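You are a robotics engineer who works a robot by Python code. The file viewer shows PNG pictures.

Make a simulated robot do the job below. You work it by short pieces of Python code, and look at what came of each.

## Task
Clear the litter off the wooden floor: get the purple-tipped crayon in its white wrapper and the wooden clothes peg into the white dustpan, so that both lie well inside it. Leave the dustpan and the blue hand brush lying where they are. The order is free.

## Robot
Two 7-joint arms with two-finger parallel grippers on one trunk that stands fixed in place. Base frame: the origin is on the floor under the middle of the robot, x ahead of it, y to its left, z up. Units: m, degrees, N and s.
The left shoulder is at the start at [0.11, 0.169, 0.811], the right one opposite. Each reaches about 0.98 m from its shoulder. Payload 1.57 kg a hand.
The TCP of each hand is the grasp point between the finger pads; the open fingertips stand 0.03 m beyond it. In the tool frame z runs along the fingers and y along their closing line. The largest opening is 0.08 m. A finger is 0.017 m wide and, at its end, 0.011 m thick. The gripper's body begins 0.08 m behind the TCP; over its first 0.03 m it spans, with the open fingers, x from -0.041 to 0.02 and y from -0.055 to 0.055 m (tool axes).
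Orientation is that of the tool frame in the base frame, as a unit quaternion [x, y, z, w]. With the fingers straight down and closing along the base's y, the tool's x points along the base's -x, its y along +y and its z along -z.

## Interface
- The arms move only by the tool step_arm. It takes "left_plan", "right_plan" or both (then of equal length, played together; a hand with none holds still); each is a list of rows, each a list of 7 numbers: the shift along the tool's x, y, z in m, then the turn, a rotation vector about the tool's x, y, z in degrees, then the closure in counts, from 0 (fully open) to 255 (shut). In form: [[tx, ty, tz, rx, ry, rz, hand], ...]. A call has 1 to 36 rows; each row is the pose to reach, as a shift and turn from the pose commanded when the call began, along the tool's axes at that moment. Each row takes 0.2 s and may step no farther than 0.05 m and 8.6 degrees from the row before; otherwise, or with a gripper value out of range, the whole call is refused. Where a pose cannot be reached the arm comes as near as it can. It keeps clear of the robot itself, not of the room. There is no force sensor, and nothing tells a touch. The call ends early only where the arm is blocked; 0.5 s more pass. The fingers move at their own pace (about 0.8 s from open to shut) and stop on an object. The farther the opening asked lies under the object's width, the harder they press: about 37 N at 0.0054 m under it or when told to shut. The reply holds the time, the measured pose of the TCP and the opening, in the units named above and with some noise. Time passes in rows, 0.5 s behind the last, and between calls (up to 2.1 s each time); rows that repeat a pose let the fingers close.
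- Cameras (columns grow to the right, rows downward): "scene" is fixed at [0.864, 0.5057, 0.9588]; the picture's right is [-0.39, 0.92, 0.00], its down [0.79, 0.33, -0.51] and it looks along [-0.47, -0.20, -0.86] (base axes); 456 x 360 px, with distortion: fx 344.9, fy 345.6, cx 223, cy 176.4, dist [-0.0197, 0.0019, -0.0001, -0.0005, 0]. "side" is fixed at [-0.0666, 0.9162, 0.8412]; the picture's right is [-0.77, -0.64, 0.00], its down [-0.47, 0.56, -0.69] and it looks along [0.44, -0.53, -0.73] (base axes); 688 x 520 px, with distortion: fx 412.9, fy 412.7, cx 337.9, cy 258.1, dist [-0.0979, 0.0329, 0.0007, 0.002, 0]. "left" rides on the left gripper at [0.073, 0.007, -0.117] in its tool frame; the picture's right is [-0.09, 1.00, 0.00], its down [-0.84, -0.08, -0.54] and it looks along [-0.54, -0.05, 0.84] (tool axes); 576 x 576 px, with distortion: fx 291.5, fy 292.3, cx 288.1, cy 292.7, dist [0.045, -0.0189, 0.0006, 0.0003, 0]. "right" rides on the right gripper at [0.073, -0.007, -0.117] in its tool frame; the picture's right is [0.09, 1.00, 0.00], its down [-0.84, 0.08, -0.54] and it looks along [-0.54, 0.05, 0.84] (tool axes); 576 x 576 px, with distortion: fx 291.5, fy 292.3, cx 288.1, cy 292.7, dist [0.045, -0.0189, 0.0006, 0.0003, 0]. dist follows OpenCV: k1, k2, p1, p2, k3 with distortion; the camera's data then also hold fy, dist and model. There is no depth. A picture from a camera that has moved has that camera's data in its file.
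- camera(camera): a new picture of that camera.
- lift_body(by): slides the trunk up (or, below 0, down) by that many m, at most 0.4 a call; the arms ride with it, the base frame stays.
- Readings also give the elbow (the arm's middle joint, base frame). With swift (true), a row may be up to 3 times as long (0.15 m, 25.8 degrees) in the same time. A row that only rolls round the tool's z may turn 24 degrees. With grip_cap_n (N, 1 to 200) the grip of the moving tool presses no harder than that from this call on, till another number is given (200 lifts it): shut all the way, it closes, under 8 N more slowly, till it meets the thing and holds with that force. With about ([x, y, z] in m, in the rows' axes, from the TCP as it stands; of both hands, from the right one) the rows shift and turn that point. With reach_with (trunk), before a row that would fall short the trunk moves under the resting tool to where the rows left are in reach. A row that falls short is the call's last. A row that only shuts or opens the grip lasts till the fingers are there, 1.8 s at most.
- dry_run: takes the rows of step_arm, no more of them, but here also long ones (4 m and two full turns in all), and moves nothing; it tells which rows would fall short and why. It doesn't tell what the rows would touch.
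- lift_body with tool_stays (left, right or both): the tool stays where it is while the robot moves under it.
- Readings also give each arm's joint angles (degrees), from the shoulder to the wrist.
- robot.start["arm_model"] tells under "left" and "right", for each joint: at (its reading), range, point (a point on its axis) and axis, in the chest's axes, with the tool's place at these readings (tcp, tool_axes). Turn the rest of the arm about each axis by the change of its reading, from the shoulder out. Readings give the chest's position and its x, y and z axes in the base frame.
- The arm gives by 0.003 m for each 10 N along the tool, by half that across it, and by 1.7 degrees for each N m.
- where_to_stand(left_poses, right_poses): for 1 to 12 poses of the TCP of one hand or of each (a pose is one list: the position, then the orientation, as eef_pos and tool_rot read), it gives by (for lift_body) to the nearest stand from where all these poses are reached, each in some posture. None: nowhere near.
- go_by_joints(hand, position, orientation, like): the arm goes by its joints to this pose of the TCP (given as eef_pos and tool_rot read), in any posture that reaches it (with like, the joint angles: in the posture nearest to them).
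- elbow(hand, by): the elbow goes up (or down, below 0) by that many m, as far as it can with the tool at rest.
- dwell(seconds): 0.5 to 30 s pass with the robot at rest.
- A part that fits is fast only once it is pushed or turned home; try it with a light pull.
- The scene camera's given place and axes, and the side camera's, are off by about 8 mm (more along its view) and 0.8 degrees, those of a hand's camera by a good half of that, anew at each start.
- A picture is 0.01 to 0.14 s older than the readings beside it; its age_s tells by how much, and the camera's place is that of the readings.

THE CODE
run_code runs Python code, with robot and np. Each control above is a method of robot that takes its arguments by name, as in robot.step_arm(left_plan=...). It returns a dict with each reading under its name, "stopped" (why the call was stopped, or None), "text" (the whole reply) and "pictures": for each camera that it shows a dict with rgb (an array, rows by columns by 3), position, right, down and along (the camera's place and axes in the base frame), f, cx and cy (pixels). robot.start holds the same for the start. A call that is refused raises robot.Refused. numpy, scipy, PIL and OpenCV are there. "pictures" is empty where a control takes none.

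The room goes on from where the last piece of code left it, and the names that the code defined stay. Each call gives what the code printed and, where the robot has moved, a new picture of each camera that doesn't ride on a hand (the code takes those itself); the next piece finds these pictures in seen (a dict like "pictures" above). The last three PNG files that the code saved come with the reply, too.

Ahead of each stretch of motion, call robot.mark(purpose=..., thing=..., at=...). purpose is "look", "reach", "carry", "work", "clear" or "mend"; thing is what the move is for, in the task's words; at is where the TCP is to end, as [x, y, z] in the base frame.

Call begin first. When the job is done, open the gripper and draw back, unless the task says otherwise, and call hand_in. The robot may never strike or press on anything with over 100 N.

Request:
begin()

```text
The code runs in /workdir/runs/start0.
t: 0.0
left_eef_pos: [0.3457, 0.4546, 0.2878]
left_tool_rot: [0.001, 1.0, 0.0, -0.002]
left_gripper_width: 0.08
left_joint angles: [41.7, 6.5, 33.5, 30.0, 79.9, -39.3, -10.4]
left_elbow: [0.1549, 0.4195, 0.5076]
right_eef_pos: [0.6518, 0.0501, 0.3929]
right_tool_rot: [0.001, 1.0, -0.001, 0.0]
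right_gripper_width: 0.08
right_joint angles: [-1.6, 24.6, -15.1, 10.7, -9.2, -39.5, 26.3]
right_elbow: [0.4802, -0.0347, 0.6138]
trunk travel left (down, up): [-0.125, 0.765]
chest position: [0.0002, 0.0013, 0.7257]
chest axes: [[1.0, 0.0, -0.0024], [0.0, 1.0, -0.0012], [0.0024, 0.0012, 1.0]]
at 0 s; pictures: scene, side
```

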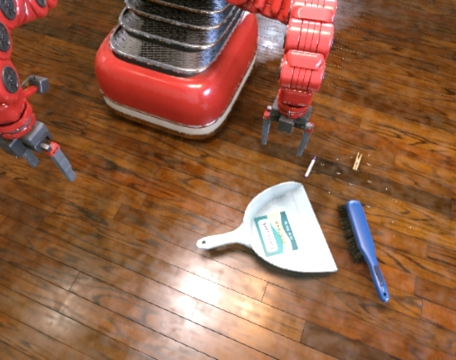

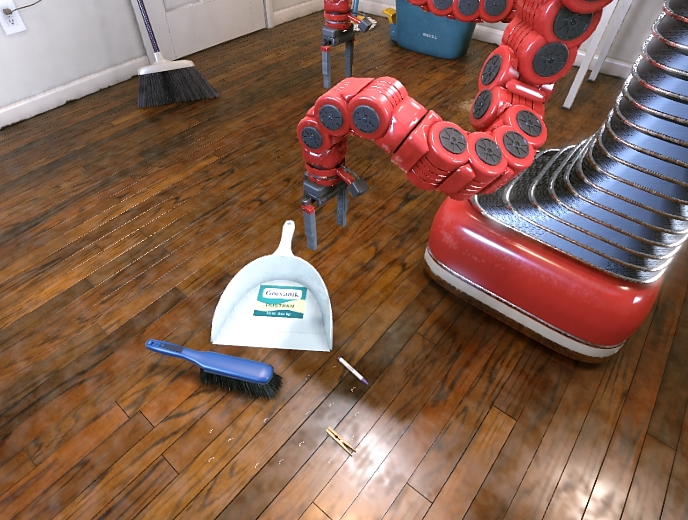

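```python
import numpy as np, cv2
from PIL import Image
print(robot.start.keys())
for k,v in robot.start.items():
    if k not in('pictures','text'): print(k,v)
P=robot.start['pictures']
for k,v in P.items():
    print(k,{a:b for a,b in v.items() if a!='rgb'})
def crop(p,box,s,name):
    im=Image.fromarray(p['rgb']).crop(box); im=im.resize((im.width*s,im.height*s),Image.BICUBIC); im.save(name)
crop(P['scene'],(180,120,420,320),5,'a.png')
crop(P['side'],(130,200,410,480),4,'b.png')
l=robot.camera(camera='left')
print({a:b for a,b in l['pictures']['left'].items() if a!='rgb'})
Image.fromarray(l['pictures']['left']['rgb']).resize((1152,1152),Image.BICUBIC).save('c.png')
```

```text
dict_keys(['stopped', 'text', 't', 'left_eef_pos', 'left_tool_rot', 'left_gripper_width', 'left_joint angles', 'left_elbow', 'right_eef_pos', 'right_tool_rot', 'right_gripper_width', 'right_joint angles', 'right_elbow', 'trunk travel left (down, up)', 'chest position', 'chest axes', 'pictures', 'arm_model'])
stopped None
t 0.0
left_eef_pos [0.3457, 0.4546, 0.2878]
left_tool_rot [0.001, 1.0, 0.0, -0.002]
left_gripper_width 0.08
left_joint angles [41.7, 6.5, 33.5, 30.0, 79.9, -39.3, -10.4]
left_elbow [0.1549, 0.4195, 0.5076]
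right_eef_pos [0.6518, 0.0501, 0.3929]
right_tool_rot [0.001, 1.0, -0.001, 0.0]
right_gripper_width 0.08
right_joint angles [-1.6, 24.6, -15.1, 10.7, -9.2, -39.5, 26.3]
right_elbow [0.4802, -0.0347, 0.6138]
trunk travel left (down, up) [-0.125, 0.765]
chest position [0.0002, 0.0013, 0.7257]
chest axes [[1.0, 0.0, -0.0024], [0.0, 1.0, -0.0012], [0.0024, 0.0012, 1.0]]
arm_model {'left': {'at': [41.72, 6.45, 33.48, 29.96, 79.87, -39.34, -10.42], 'range': [[-141.0, 141.0], [-24.0, 37.0], [-36.0, 36.0], [-17.0, 37.0], [-164.0, 164.0], [-39.0, 39.0], [-172.0, 172.0]], 'point': [[0.108, 0.1684, 0.086], [0.1229, 0.1815, -0.1123], [0.1282, 0.2286, -0.2118], [0.1537, 0.4196, -0.2168], [0.2036, 0.4288, -0.1895], [0.3425, 0.4544, -0.2191], [0.3427, 0.4544, -0.2791]], 'axis': [[-0.0024, -0.0012, 1.0], [1.9966, -2.2391, 0.0021], [1.4068, 1.255, 0.6678], [1.9605, -0.352, -3.4688], [-0.8663, -0.1592, -0.4735], [0.5432, -2.9504, -0.0019], [-0.0037, -0.0013, 1.0]], 'slides': [False, False, False, False, False, False, False], 'tcp': [0.3433, 0.4546, -0.4341], 'tool_axes': [[-1.0, -0.0001, -0.0037], [-0.0001, 1.0, 0.0013], [0.0037, 0.0013, -1.0]]}, 'right': {'at': [-1.64, 24.58, -15.06, 10.73, -9.23, -39.46, 26.34], 'range': [[-141.0, 141.0], [-24.0, 37.0], [-36.0, 36.0], [-17.0, 37.0], [-164.0, 164.0], [-39.0, 39.0], [-172.0, 172.0]], 'point': [[0.108, -0.1704, 0.0856], [0.176, -0.1682, -0.0892], [0.2842, -0.1501, -0.1206], [0.4782, -0.0359, -0.1124], [0.5235, -0.0135, -0.0848], [0.6501, 0.0492, -0.1138], [0.6504, 0.0493, -0.1738]], 'axis': [[0.0024, 0.0012, -1.0], [0.0861, -2.9988, -0.0034], [-0.5548, -0.0137, -1.9215], [2.0266, -3.4027, -0.5609], [0.7866, 0.3895, 0.4791], [1.3305, -2.6888, 0.0016], [0.0043, 0.0015, -1.0]], 'slides': [False, False, False, False, False, False, False], 'tcp':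 [0.651, 0.0495, -0.3288], 'tool_axes': [[-1.0, 0.0002, -0.0043], [0.0002, 1.0, 0.0015], [0.0043, 0.0015, -1.0]]}}
scene {'position': array([0.864 , 0.5057, 0.9588]), 'right': array([-0.388 ,  0.9217,  0.    ]), 'down': array([ 0.7935,  0.334 , -0.5088]), 'along': array([-0.469 , -0.1974, -0.8609]), 'f': 344.9, 'cx': 223.0, 'cy': 176.4, 'fy': 345.6, 'dist': array([-0.0197,  0.0019, -0.0001, -0.0005,  0.    ]), 'model': 'radial', 'age_s': 0.066}
right {'position': array([0.5802, 0.044 , 0.5105]), 'right': array([-9.280e-02,  9.957e-01, -8.000e-04]), 'down': array([0.8374, 0.0785, 0.5408]), 'along': array([ 0.5385,  0.0495, -0.8411]), 'f': 291.5, 'cx': 288.1, 'cy': 292.7, 'fy': 292.3, 'dist': array([ 0.045 , -0.0189,  0.0006,  0.0003,  0.    ]), 'model': 'radial', 'age_s': 0.091}
left {'position': array([0.2714, 0.4633, 0.4045]), 'right': array([ 0.0926,  0.9957, -0.0024]), 'down': array([ 0.8379, -0.0766,  0.5404]), 'along': array([ 0.5379, -0.052 , -0.8414]), 'f': 291.5, 'cx': 288.1, 'cy': 292.7, 'fy': 292.3, 'dist': array([ 0.045 , -0.0189,  0.0006,  0.0003,  0.    ]), 'model': 'radial', 'age_s': 0.073}
side {'position': array([-0.0666,  0.9162,  0.8412]), 'right': array([-0.768 , -0.6404,  0.    ]), 'down': array([-0.4658,  0.5586, -0.6863]), 'along': array([ 0.4395, -0.5271, -0.7273]), 'f': 412.9, 'cx': 337.9, 'cy': 258.1, 'fy': 412.7, 'dist': array([-0.0979,  0.0329,  0.0007,  0.002 ,  0.    ]), 'model': 'radial', 'age_s': 0.065}
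{'position': array([0.2714, 0.4633, 0.4045]), 'right': array([ 0.0926,  0.9957, -0.0024]), 'down': array([ 0.8379, -0.0766,  0.5404]), 'along': array([ 0.5379, -0.052 , -0.8414]), 'f': 291.5, 'cx': 288.1, 'cy': 292.7, 'fy': 292.3, 'dist': array([ 0.045 , -0.0189,  0.0006,  0.0003,  0.    ]), 'model': 'radial', 'age_s': 0.073}
at 0 s; pictures: a.png, b.png, c.png
```

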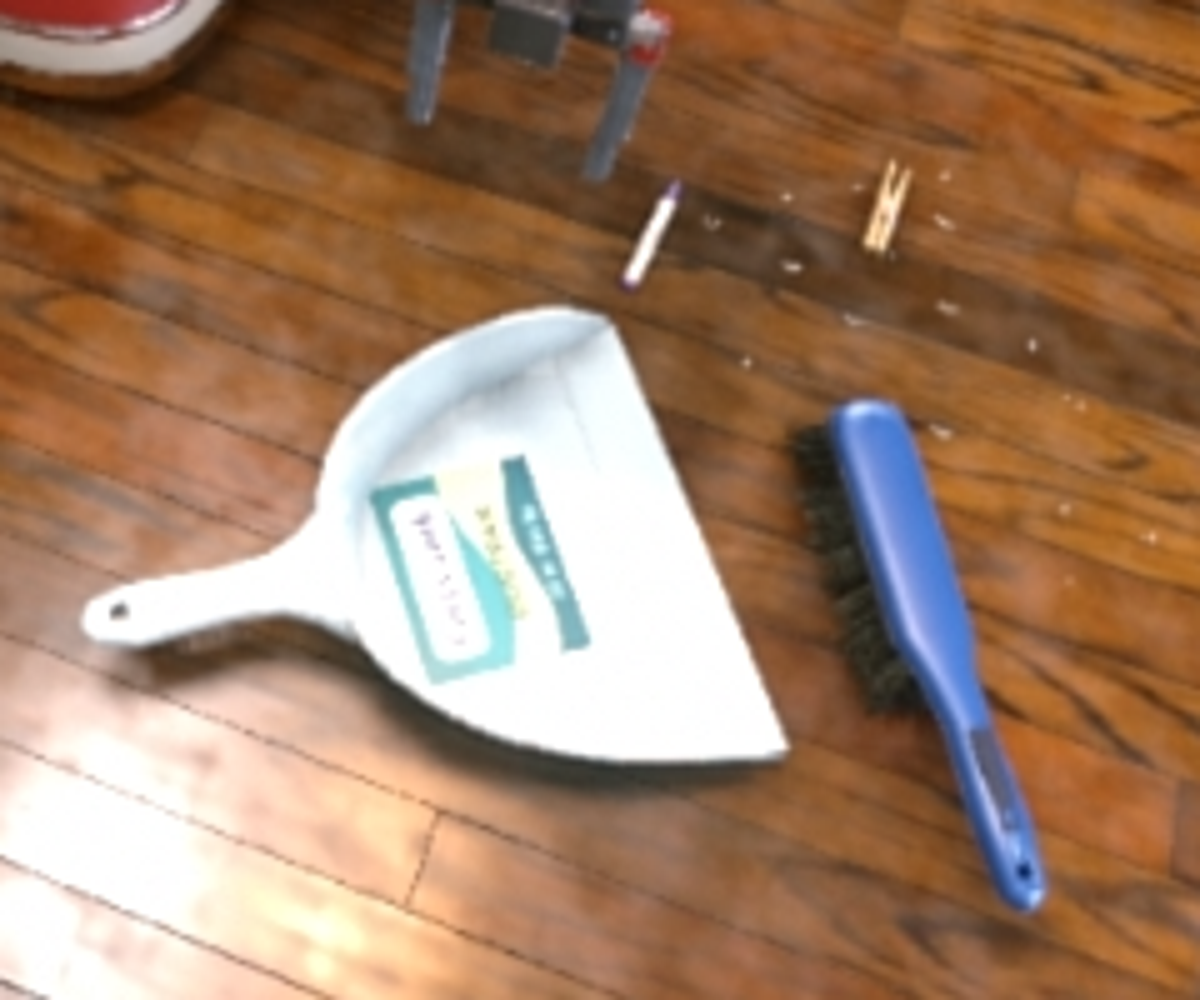

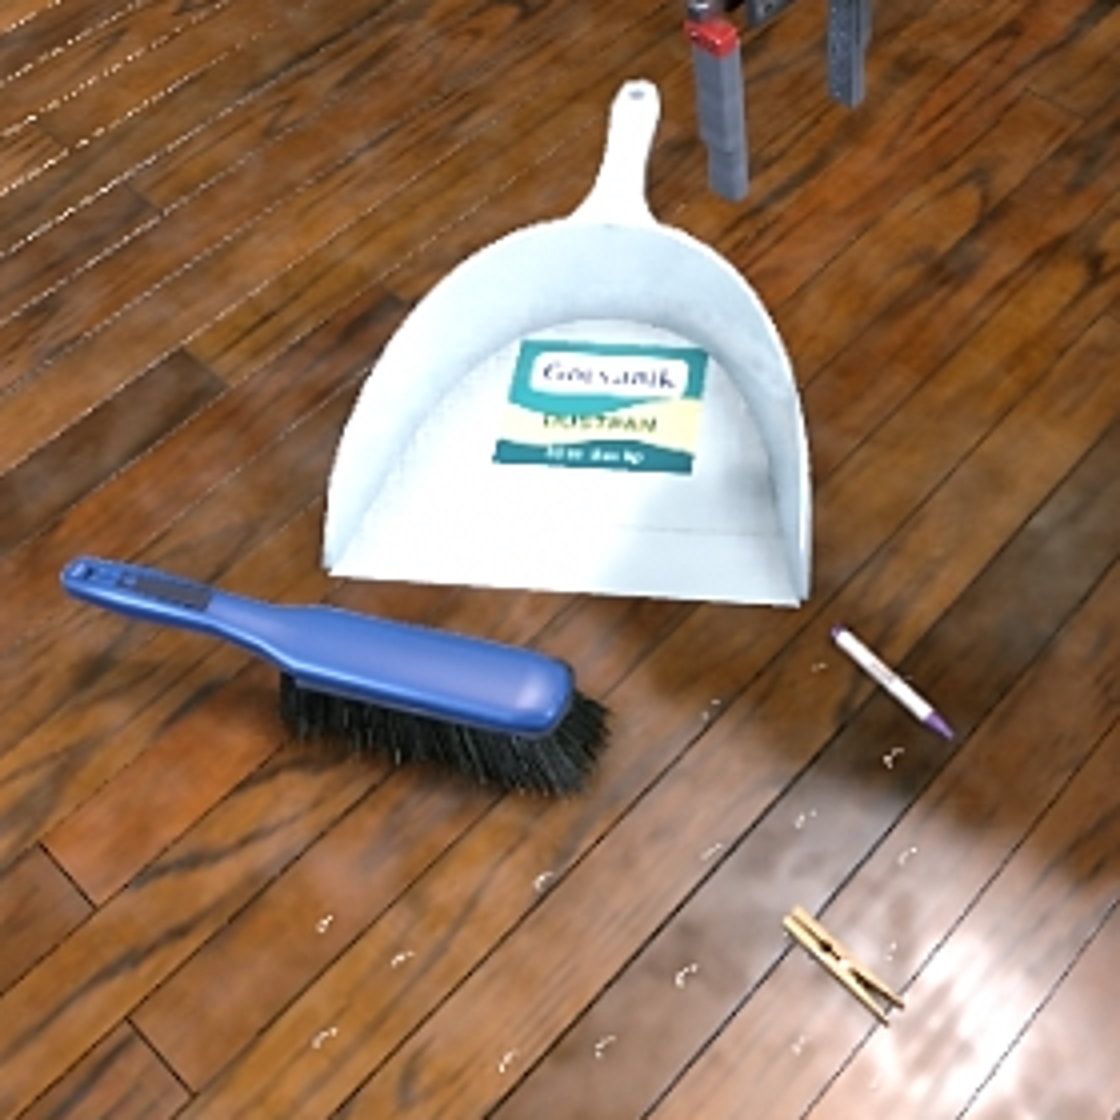

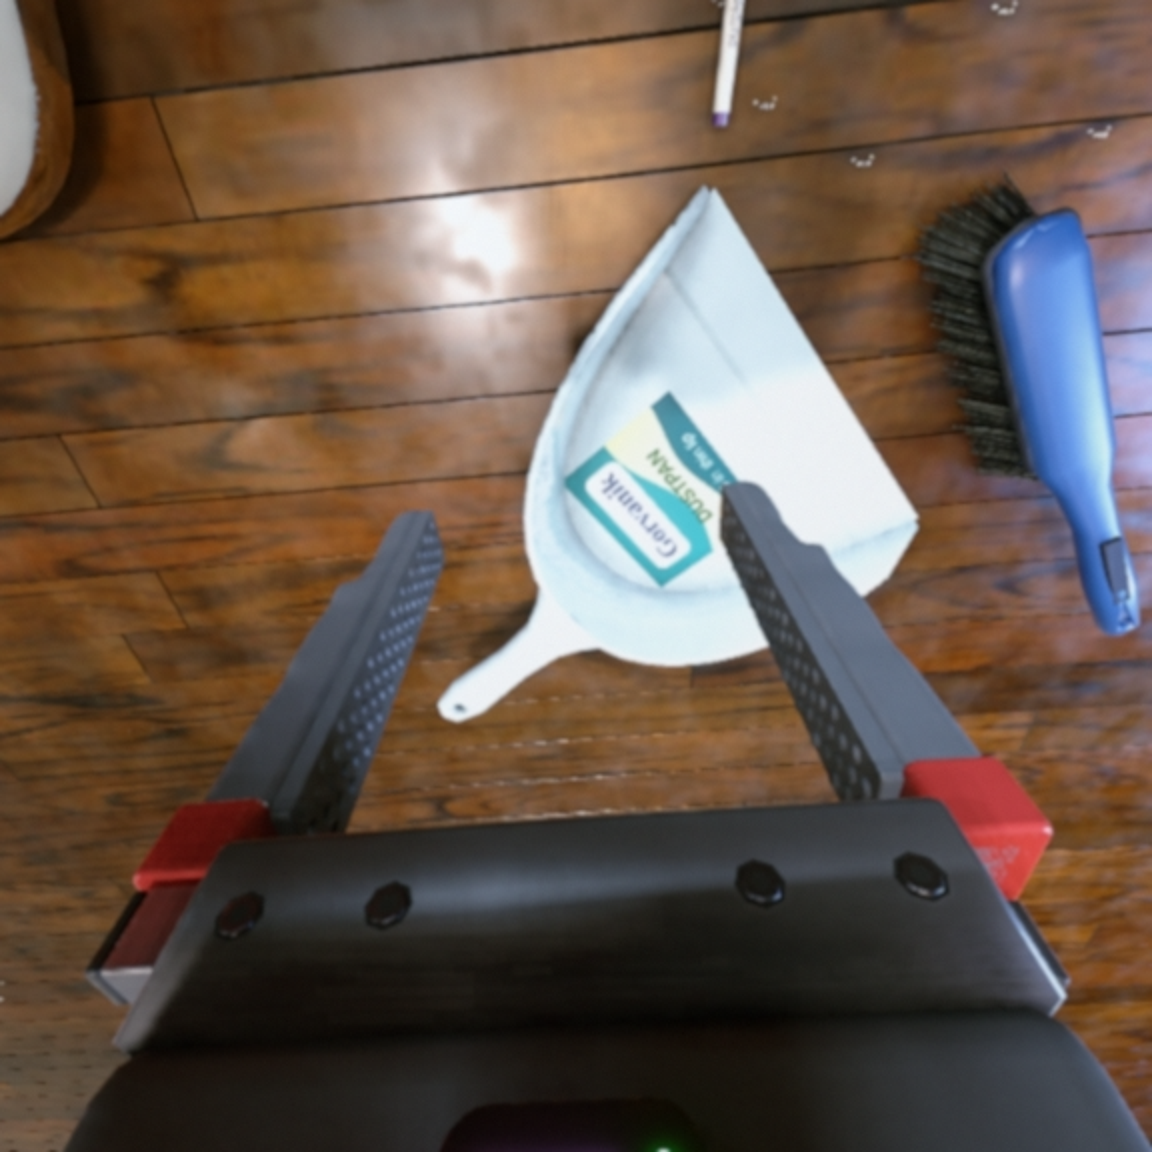

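```python
from scipy.spatial.transform import Rotation as R
def ray(p,uv):
    K=np.array([[p['f'],0,p['cx']],[0,p.get('fy',p['f']),p['cy']],[0,0,1]])
    n=cv2.undistortPoints(np.array([[uv]],float),K,np.array(p['dist']))[0,0]
    d=n[0]*p['right']+n[1]*p['down']+p['along']
    return np.array(p['position']),d/np.linalg.norm(d)
def onz(p,uv,z):
    o,d=ray(p,uv); return o+d*(z-o[2])/d[2]
def tri(obs):
    A=np.zeros((3,3));b=np.zeros(3)
    rs=[ray(p,uv) for p,uv in obs]
    for o,d in rs:
        M=np.eye(3)-np.outer(d,d);A+=M;b+=M@o
    x=np.linalg.solve(A,b)
    return x,[round(float(np.linalg.norm(np.cross(x-o,d))),4) for o,d in rs]
def proj(p,X):
    X=np.atleast_2d(X)-p['position']
    c=np.stack([X@p['right'],X@p['down'],X@p['along']],1)
    K=np.array([[p['f'],0,p['cx']],[0,p.get('fy',p['f']),p['cy']],[0,0,1]])
    return cv2.projectPoints(c,np.zeros(3),np.zeros(3),K,np.array(p['dist']))[0][:,0]
np.set_printoptions(precision=4,suppress=True)
sc=lambda x,y:(180+(x+.5)/5-.5,120+(y+.5)/5-.5)
sd=lambda x,y:(130+(x+.5)/4-.5,200+(y+.5)/4-.5)
lf=lambda x,y:((x+.5)/2-.5,(y+.5)/2-.5)
L0=l['pictures']['left']
F={'cr_butt':(sc(628,288),sd(835,630),lf(721,124)),
'cr_tip':(sc(678,180),sd(953,740),None),
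'peg_jaw':(sc(876,250),sd(792,914),None),
'peg_tail':(sc(902,166),sd(895,1014),None),
'lip1':(sc(612,325),sd(802,606),lf(710,189)),
'lip2':(sc(787,748),sd(328,573),lf(918,520)),
'hole':(sc(119,610),sd(636,94),lf(460,708)),
'lab1':(sc(525,455),sd(692,474),lf(668,392)),
'lab2':(sc(590,645),sd(492,463),None),
'lab3':(sc(371,492),sd(708,350),lf(565,484)),
'lab4':(sc(433,684),sd(522,339),lf(664,586)),
'brushhole':(sc(1024,871),sd(82,571),None)}
for k,v in F.items():
    obs=[(p,uv) for p,uv in zip((P['scene'],P['side'],L0),v) if uv is not None]
    print(k,*tri(obs)); print('    ',[onz(p,uv,0.004) for p,uv in obs])
```

```text
cr_butt [ 0.2418  0.5397 -0.0029] [0.0082, 0.0045, 0.004]
     [array([0.244 , 0.5316, 0.004 ]), array([0.2394, 0.5476, 0.004 ]), array([0.2432, 0.5423, 0.004 ])]
cr_tip [ 0.1468  0.5465 -0.0067] [0.0078, 0.0078]
     [array([0.1501, 0.5394, 0.004 ]), array([0.1467, 0.5588, 0.004 ])]
peg_jaw [ 0.1511  0.68   -0.003 ] [0.0061, 0.0061]
     [array([0.1532, 0.6734, 0.004 ]), array([0.1515, 0.6876, 0.004 ])]
peg_tail [ 0.0788  0.6839 -0.0029] [0.0078, 0.0078]
     [array([0.0802, 0.6759, 0.004 ]), array([0.0805, 0.6931, 0.004 ])]
lip1 [ 0.2693  0.5371 -0.0089] [0.0075, 0.0047, 0.0033]
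     [array([0.2743, 0.5297, 0.004 ]), array([0.2641, 0.5478, 0.004 ]), array([0.2711, 0.5375, 0.004 ])]
lip2 [ 0.4961  0.7038 -0.0046] [0.0069, 0.0066, 0.0008]
     [array([0.4968, 0.6957, 0.004 ]), array([0.4923, 0.7123, 0.004 ]), array([0.4923, 0.6991, 0.004 ])]
hole [0.5905 0.3383 0.0701] [0.0062, 0.0039, 0.0025]
     [array([0.5675, 0.3194, 0.004 ]), array([0.648 , 0.2931, 0.004 ]), array([0.6528, 0.3168, 0.004 ])]
lab1 [ 0.3805  0.5124 -0.0041] [0.0065, 0.0042, 0.0026]
     [array([0.3823, 0.5062, 0.004 ]), array([0.376 , 0.5208, 0.004 ]), array([0.3797, 0.5137, 0.004 ])]
lab2 [ 0.481   0.5843 -0.0063] [0.0071, 0.0071]
     [array([0.4821, 0.5771, 0.004 ]), array([0.4767, 0.595 , 0.004 ])]
lab3 [ 0.4402  0.4342 -0.0034] [0.0067, 0.0033, 0.0037]
     [array([0.4415, 0.4282, 0.004 ]), array([0.4353, 0.4421, 0.004 ]), array([0.4384, 0.4382, 0.004 ])]
lab4 [ 0.5382  0.5077 -0.0014] [0.0064, 0.0044, 0.0024]
     [array([0.5385, 0.5015, 0.004 ]), array([0.536 , 0.5143, 0.004 ]), array([0.534 , 0.5094, 0.004 ])]
brushhole [0.5428 0.812  0.0788] [0.0077, 0.0077]
     [array([0.513 , 0.8299, 0.004 ]), array([0.6069, 0.8093, 0.004 ])]
at 0 s; pictures: none, as the robot has not moved
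```

```python
def Rdown(yaw): # yaw about base z, of the fingers-down pose
    return R.from_euler('z',yaw,degrees=True)*R.from_quat([0,1,0,0])
def pose(p,yaw): return list(map(float,p))+list(map(float,Rdown(yaw).as_quat()))
poses=[pose([0.195,0.545,0.13],-4),pose([0.195,0.545,0.031],-4),pose([0.116,0.683,0.031],-3),pose([0.116,0.683,0.13],-3),pose([0.44,0.50,0.036],-54),pose([0.48,0.53,0.036],-54),pose([0.44,0.50,0.15],-54)]
print(robot.where_to_stand(left_poses=poses)['text'])
for p in poses: print(p[:3],robot.where_to_stand(left_poses=[p])['text'])
cur_p=np.array(robot.start['left_eef_pos']);cur_R=R.from_quat(robot.start['left_tool_rot'])
def row(p,Rt,g,p0=None,R0=None):
    p0=cur_p if p0 is None else p0; R0=cur_R if R0 is None else R0
    return list(map(float,R0.inv().apply(np.array(p)-p0)))+list(map(float,(R0.inv()*Rt).as_rotvec(degrees=True)))+[int(round(g))]
seq=[([0.195,0.545,0.13],-4),([0.195,0.545,0.031],-4),([0.195,0.545,0.13],-4),([0.44,0.5,0.14],-54),([0.44,0.5,0.036],-54),([0.44,0.5,0.14],-54),([0.116,0.683,0.13],-3),([0.116,0.683,0.031],-3),([0.116,0.683,0.13],-3),([0.48,0.53,0.14],-54),([0.48,0.53,0.036],-54)]
print(robot.dry_run(left_plan=[row(p,Rdown(y),128) for p,y in seq])['text'])
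```

```text
by: -0.1
[0.195, 0.545, 0.13] by: 0.0
[0.195, 0.545, 0.031] by: -0.1
[0.116, 0.683, 0.031] by: -0.1
[0.116, 0.683, 0.13] by: -0.1
[0.44, 0.5, 0.036] by: -0.1
[0.48, 0.53, 0.036] by: -0.1
[0.44, 0.5, 0.15] by: -0.1
left hand would fall short: row 8, 9, 11 (row 8: the arm can't take that pose from this posture; short by 0.058 m and 0.0 degrees; the last pose is in reach with the trunk moved by -0.1 m; with reach_with the robot looks for a place from which the rows are in reach)
at 0 s; pictures: scene, side
```

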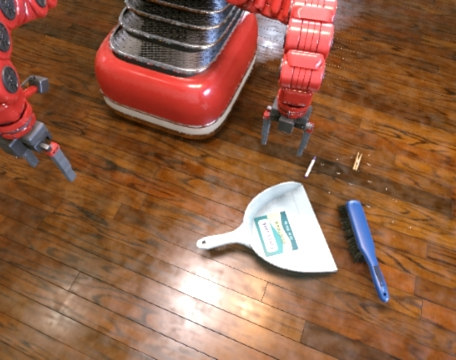

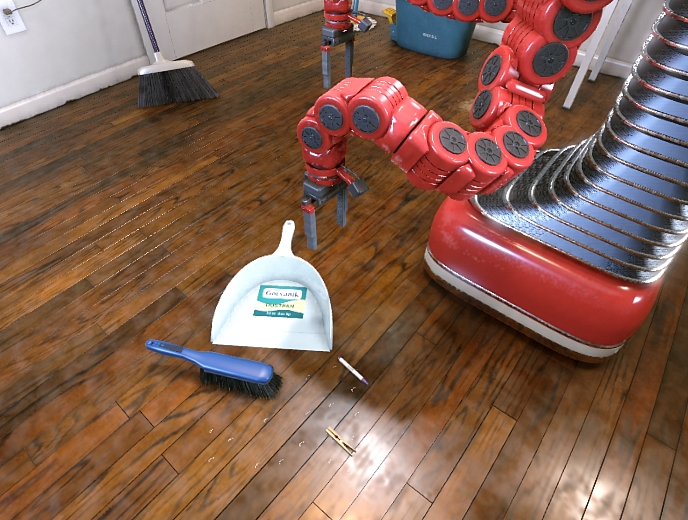

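```python
robot.mark(purpose="reach",thing="purple-tipped crayon",at=[0.195,0.545,0.032])
r=robot.lift_body(by=-0.11)
print(r['text'])
cur_p=np.array(r['left_eef_pos']);cur_R=R.from_quat(r['left_tool_rot'])
print(robot.dry_run(left_plan=[row(p,Rdown(y),128) for p,y in seq])['text'])
L1=robot.camera(camera='left')['pictures']['left']
Image.fromarray(L1['rgb']).resize((1152,1152),Image.BICUBIC).save('c.png')
```

```text
t: 2.0
left_eef_pos: [0.3441, 0.4544, 0.1789]
left_tool_rot: [0.001, 1.0, 0.0, -0.002]
left_gripper_width: 0.08
left_joint angles: [41.7, 6.5, 33.6, 30.0, 80.3, -39.4, -10.3]
left_elbow: [0.1539, 0.4218, 0.3977]
right_eef_pos: [0.6534, 0.0494, 0.2837]
right_tool_rot: [0.001, 1.0, -0.001, -0.001]
right_gripper_width: 0.08
right_joint angles: [-1.5, 24.7, -15.1, 10.6, -9.0, -39.4, 26.4]
right_elbow: [0.4795, -0.0349, 0.5048]
trunk travel left (down, up): [-0.015, 0.875]
chest position: [0.0012, 0.0008, 0.6152]
chest axes: [[1.0, 0.0, -0.0024], [0.0, 1.0, -0.0012], [0.0024, 0.0012, 1.0]]
every row is in reach
at 2 s; pictures: scene, side, c.png
```

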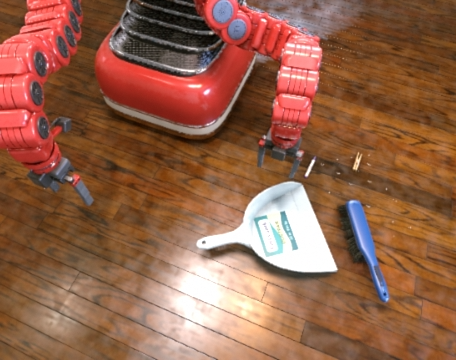

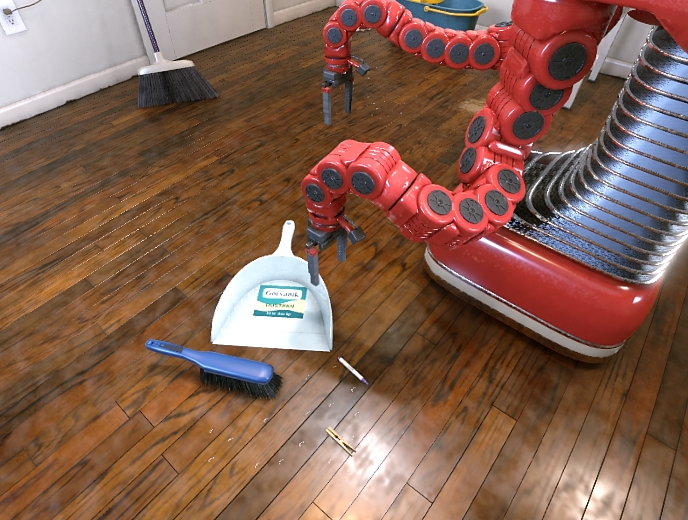

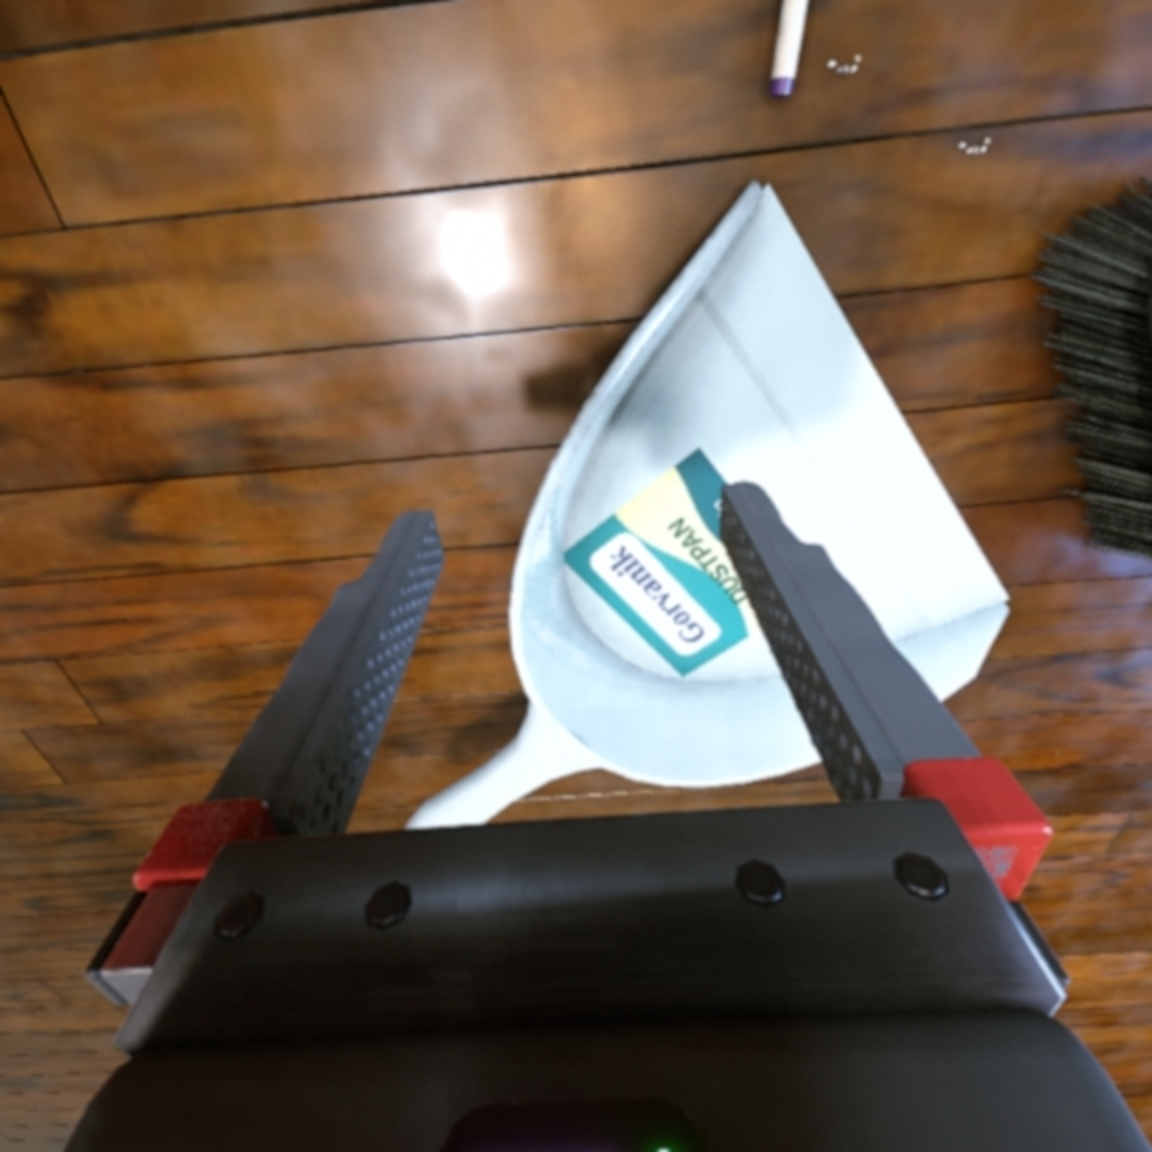

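```python
from scipy.interpolate import PchipInterpolator
cmd={'p':cur_p.copy(),'R':cur_R,'g':0}
def plan(wps,vmax=0.04,wmax=7.5,minrows=2):
    # wps: list of (pos, yaw, grip); smooth path from the commanded pose, eased at both ends
    R0=cmd['R']
    V=[np.r_[cmd['p'],0,0,0,cmd['g']]]
    for p,y,g in wps:
        V.append(np.r_[p,(R0.inv()*Rdown(y)).as_rotvec(degrees=True),g])
    V=np.array(V)
    d=np.maximum(np.linalg.norm(np.diff(V[:,:3],axis=0),axis=1)/vmax,np.linalg.norm(np.diff(V[:,3:6],axis=0),axis=1)/wmax)
    s=np.r_[0,np.cumsum(np.maximum(d,1e-3))]
    f=PchipInterpolator(s,V)
    n=max(minrows,int(np.ceil(s[-1])))
    while True:
        t=np.linspace(0,1,n+1)
        u=0.35*t+0.65*(3*t**2-2*t**3)
        Q=f(u*s[-1])
        if np.linalg.norm(np.diff(Q[:,:3],axis=0),axis=1).max()<=min(0.049,vmax*1.2) and np.linalg.norm(np.diff(Q[:,3:6],axis=0),axis=1).max()<=8.4: break
        n+=1
    rows=[list(map(float,R0.inv().apply(q[:3]-cmd['p'])))+list(map(float,q[3:6]))+[int(round(q[6]))] for q in Q[1:]]
    return rows,Q
def go(wps,cap=None,**k):
    rows,Q=plan(wps,**k)
    kw={} if cap is None else {'grip_cap_n':cap}
    r=robot.step_arm(left_plan=rows,**kw)
    p,y,g=wps[-1]
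    cmd.update(p=np.array(p,float),R=Rdown(y),g=g)
    print(len(rows),'rows; stopped:',r['stopped']); show(r)
    return r
def show(r):
    print('t',r['t'],'pos',r['left_eef_pos'],'rot',r['left_tool_rot'],'err deg',(cmd['R'].inv()*R.from_quat(r['left_tool_rot'])).as_rotvec(degrees=True),'w',r['left_gripper_width'],'joints',r['left_joint angles'],'elbow',r['left_elbow'],'chest',r['chest position'])
def hand(name='c.png'):
    p=robot.camera(camera='left')['pictures']['left']
    Image.fromarray(p['rgb']).resize((1152,1152),Image.BICUBIC).save(name); return p
r=go([([0.197,0.545,0.10],-4,128)])
L2=hand()
```

```text
6 rows; stopped: None
t 4.2 pos [0.1983, 0.5449, 0.0993] rot [0.035, 0.999, -0.001, 0.0] err deg [ 0.1146 -0.004   0.0131] w 0.04 joints [55.7, 3.7, 32.0, 25.2, 66.6, -35.2, -49.5] elbow [0.0614, 0.4048, 0.3532] chest [0.001, 0.0008, 0.6149]
at 4 s; pictures: scene, side, c.png
```

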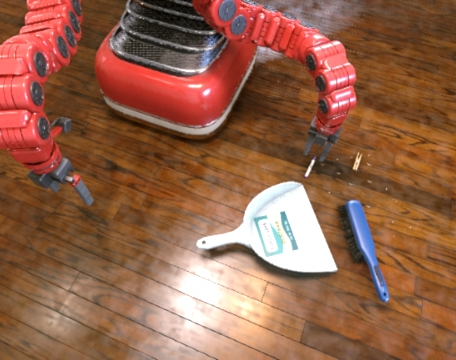

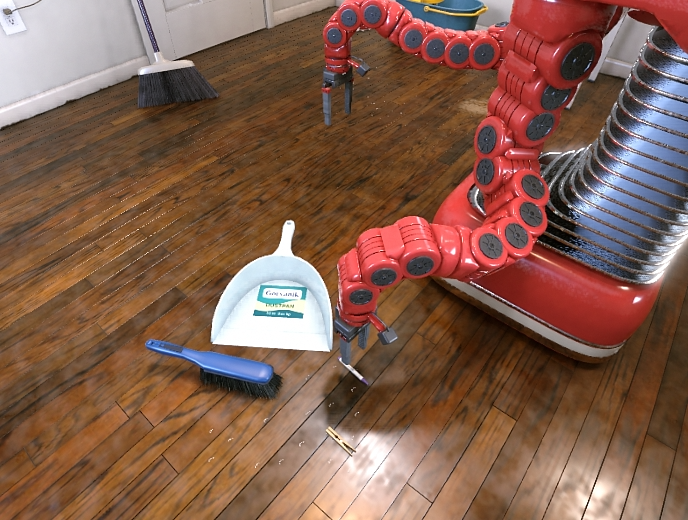

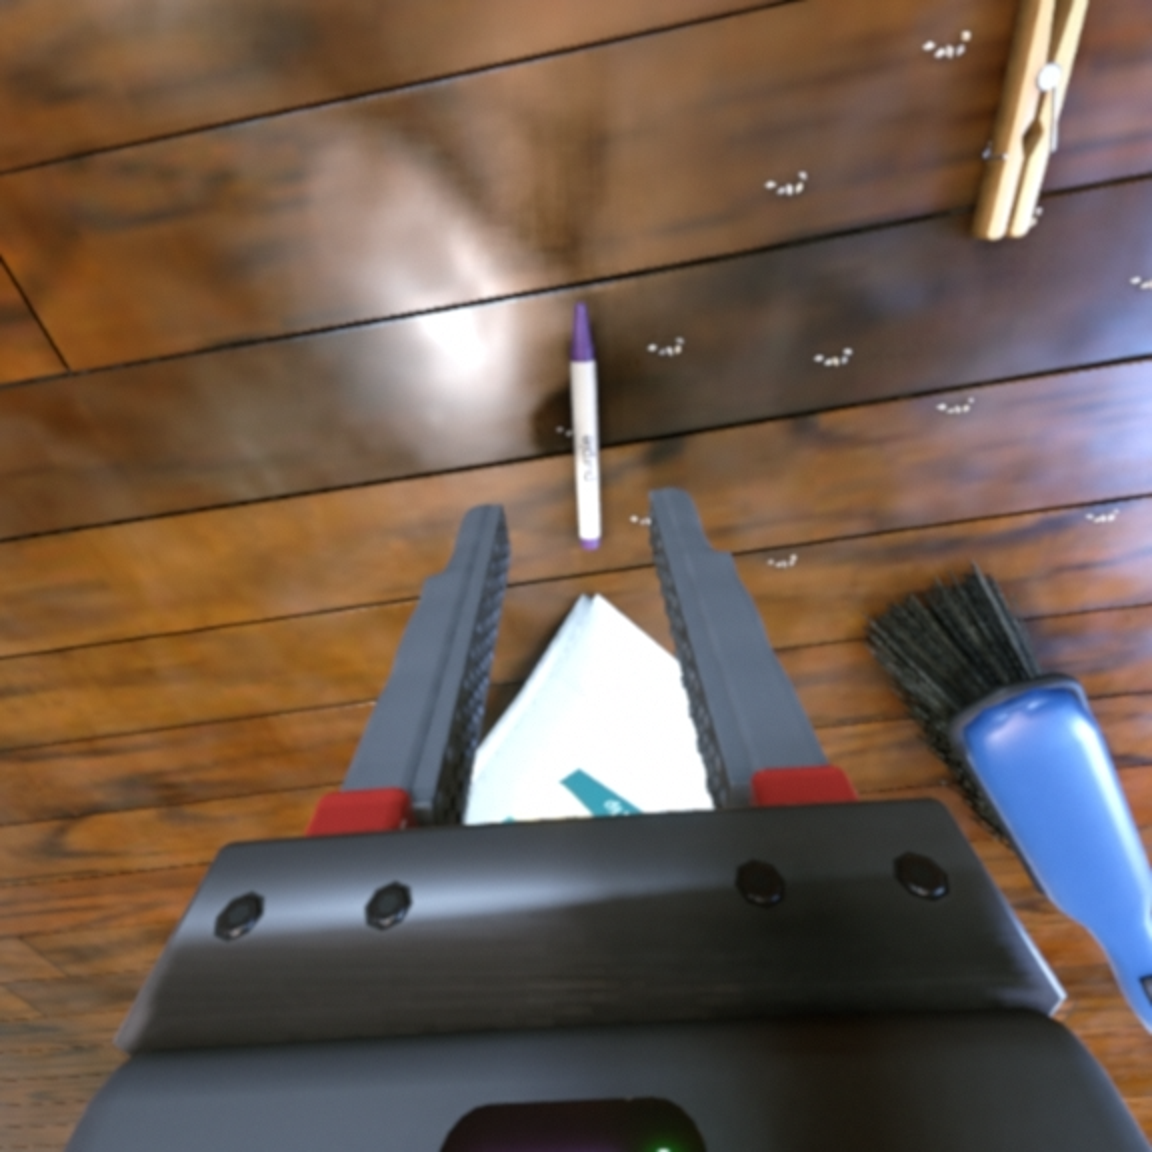

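```python
Rm=R.from_quat(r['left_tool_rot']);pm=np.array(r['left_eef_pos'])
for x in (0.0085,0.005,0,-0.0085):
  for w in (0.04,0.08):
    print(x,w,(proj(L2,pm+Rm.apply([[x,-w/2,0.03],[x,w/2,0.03]]))*2+.5).round(0).tolist())
O={'cr_butt':[(L0,lf(721,124)),(L1,lf(781,93)),(L2,lf(591,547))],
'lip1':[(L0,lf(712,188)),(L1,lf(768,184)),(L2,lf(597,595))],
'lab1':[(L0,lf(668,392)),(L1,lf(699,447)),(L2,lf(578,769))],
'lab3':[(L0,lf(565,484)),(L1,lf(564,555))],
'lab4':[(L0,lf(664,586)),(L1,lf(683,676))],
'lip2':[(L0,lf(918,520)),(L1,lf(1008,603))],
'crumbA':[(L0,lf(765,103)),(L1,lf(845,65)),(L2,lf(645,520))],
'crumbB':[(L0,lf(862,160)),(L1,lf(975,147)),(L2,lf(782,562))],
'crumbC':[(L0,lf(1099,131)),(L2,lf(1102,517))],
'crumbD':[(L0,lf(1004,7)),(L2,lf(955,406))]}
for k,v in O.items(): print(k,*tri(v))
for k,uv in dict(tip=(581,304),wrap=(582,361),butt=(591,547),pegjaw=(1004,236),pegspring=(1048,76)).items():
    print(k,onz(L2,lf(*uv),0.005),onz(L2,lf(*uv),0.01))
print(onz(L2,lf(572,400),0.005),onz(L2,lf(598,400),0.005))
crop(L2,(220,130,360,310),7,'a.png')
crop(L2,(456,0,576,140),7,'b.png')
```

```text
0.0085 0.04 [[504.0, 504.0], [650.0, 491.0]]
0.0085 0.08 [[432.0, 510.0], [725.0, 484.0]]
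0.005 0.04 [[506.0, 515.0], [651.0, 503.0]]
0.005 0.08 [[434.0, 521.0], [725.0, 496.0]]
0 0.04 [[509.0, 531.0], [651.0, 519.0]]
0 0.08 [[438.0, 537.0], [724.0, 513.0]]
-0.0085 0.04 [[513.0, 557.0], [652.0, 546.0]]
-0.0085 0.08 [[445.0, 563.0], [723.0, 540.0]]
cr_butt [0.243  0.5428 0.0018] [0.0001, 0.0002, 0.0002]
lip1 [ 0.271   0.5411 -0.0038] [0.0011, 0.001, 0.0001]
lab1 [ 0.3805  0.5149 -0.0002] [0.0008, 0.0011, 0.0004]
lab3 [ 0.4467  0.4375 -0.0156] [0.0005, 0.0005]
lab4 [0.5366 0.5092 0.0002] [0.0006, 0.0006]
lip2 [0.494  0.7007 0.001 ] [0.0001, 0.0001]
crumbA [ 0.2365  0.5667 -0.0023] [0.0003, 0.0008, 0.0005]
crumbB [ 0.2667  0.6229 -0.0033] [0.0006, 0.0009, 0.0003]
crumbC [ 0.2657  0.7481 -0.0032] [0.0002, 0.0002]
crumbD [ 0.2096  0.6831 -0.0043] [0.0001, 0.0001]
tip [0.1516 0.553  0.005 ] [0.151  0.5531 0.01  ]
wrap [0.1689 0.5506 0.005 ] [0.1679 0.5508 0.01  ]
butt [0.2411 0.5428 0.005 ] [0.2384 0.5431 0.01  ]
pegjaw [0.1552 0.6828 0.005 ] [0.1544 0.6798 0.01  ]
pegspring [0.118  0.6862 0.005 ] [0.1182 0.6831 0.01  ]
[0.1813 0.545  0.005 ] [0.1828 0.5542 0.005 ]
at 4 s; pictures: a.png, b.png
```

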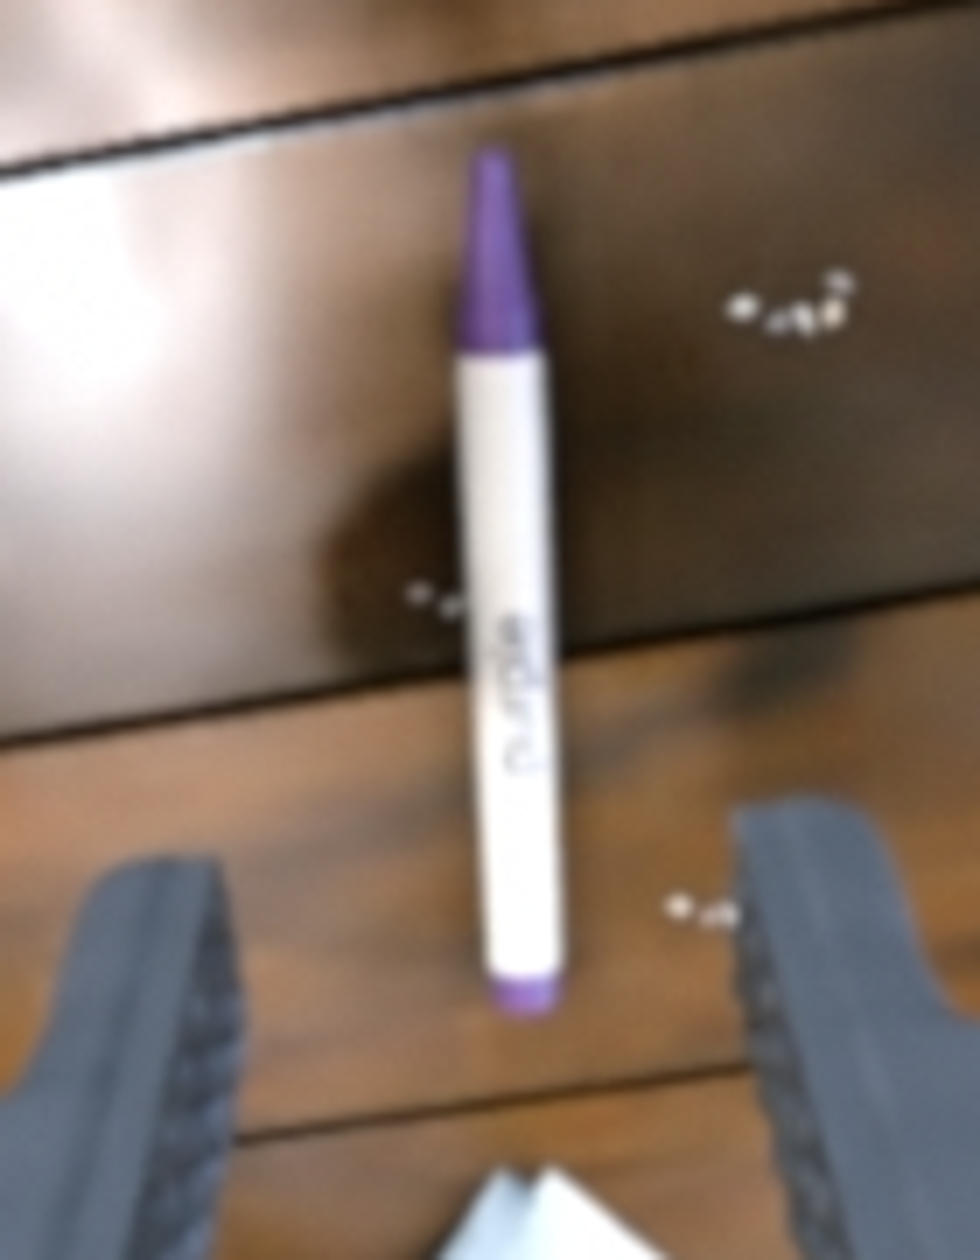

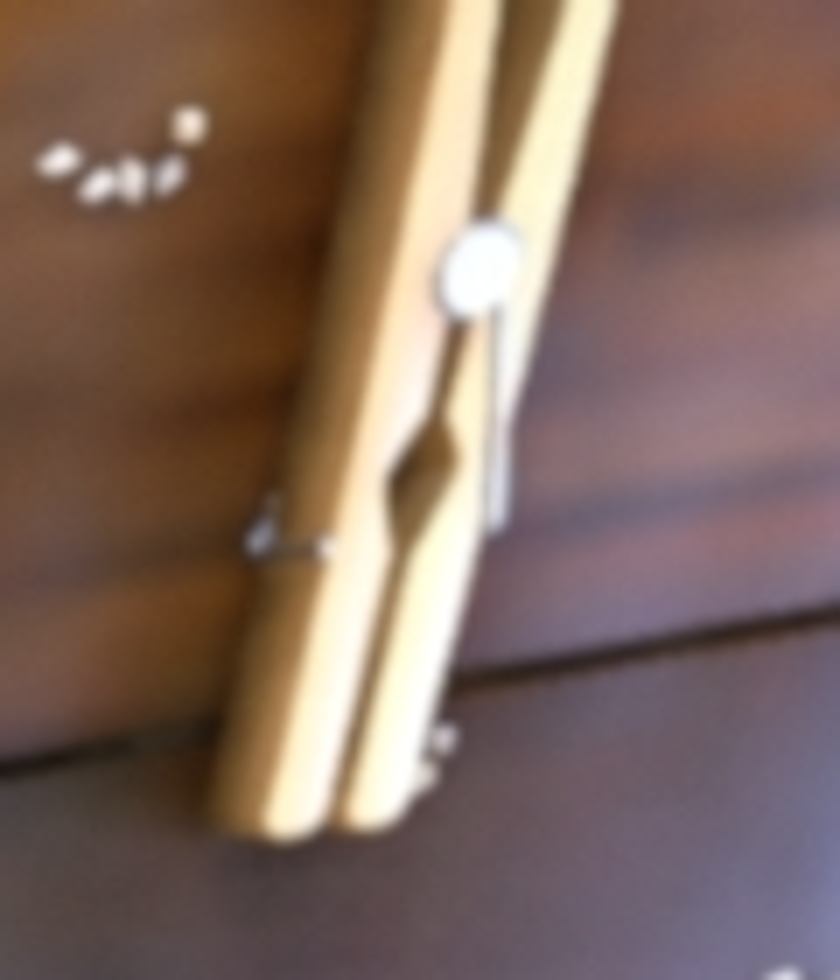

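```python
robot.mark(purpose="reach",thing="purple-tipped crayon",at=[0.201,0.547,0.032])
r=go([([0.200,0.5473,0.0323],-6.3,140)],vmax=0.025)
L3=hand('a.png')
if r['stopped'] is None and abs(r['left_eef_pos'][2]-0.0318)<0.0015:
    r=robot.step_arm(left_plan=[[0,0,0,0,0,0,255]],grip_cap_n=12); cmd['g']=255
    show(r)
    L4=hand('c.png')
```

```text
3 rows; stopped: None
t 5.4 pos [0.2, 0.5469, 0.0311] rot [0.054, 0.999, 0.0, 0.002] err deg [-0.0126 -0.2287 -0.1119] w 0.0361 joints [47.1, 2.5, 28.7, 21.3, 57.1, -31.5, -57.3] elbow [0.0795, 0.3941, 0.3122] chest [0.0014, -0.0, 0.617]
t 7.7 pos [0.2, 0.547, 0.0315] rot [0.054, 0.999, -0.001, 0.002] err deg [ 0.1018 -0.235  -0.1119] w 0.0069 joints [47.2, 2.5, 28.6, 21.3, 57.2, -31.6, -57.4] elbow [0.0795, 0.3941, 0.3122] chest [0.0014, -0.0, 0.617]
at 8 s; pictures: scene, side, a.png, c.png
```

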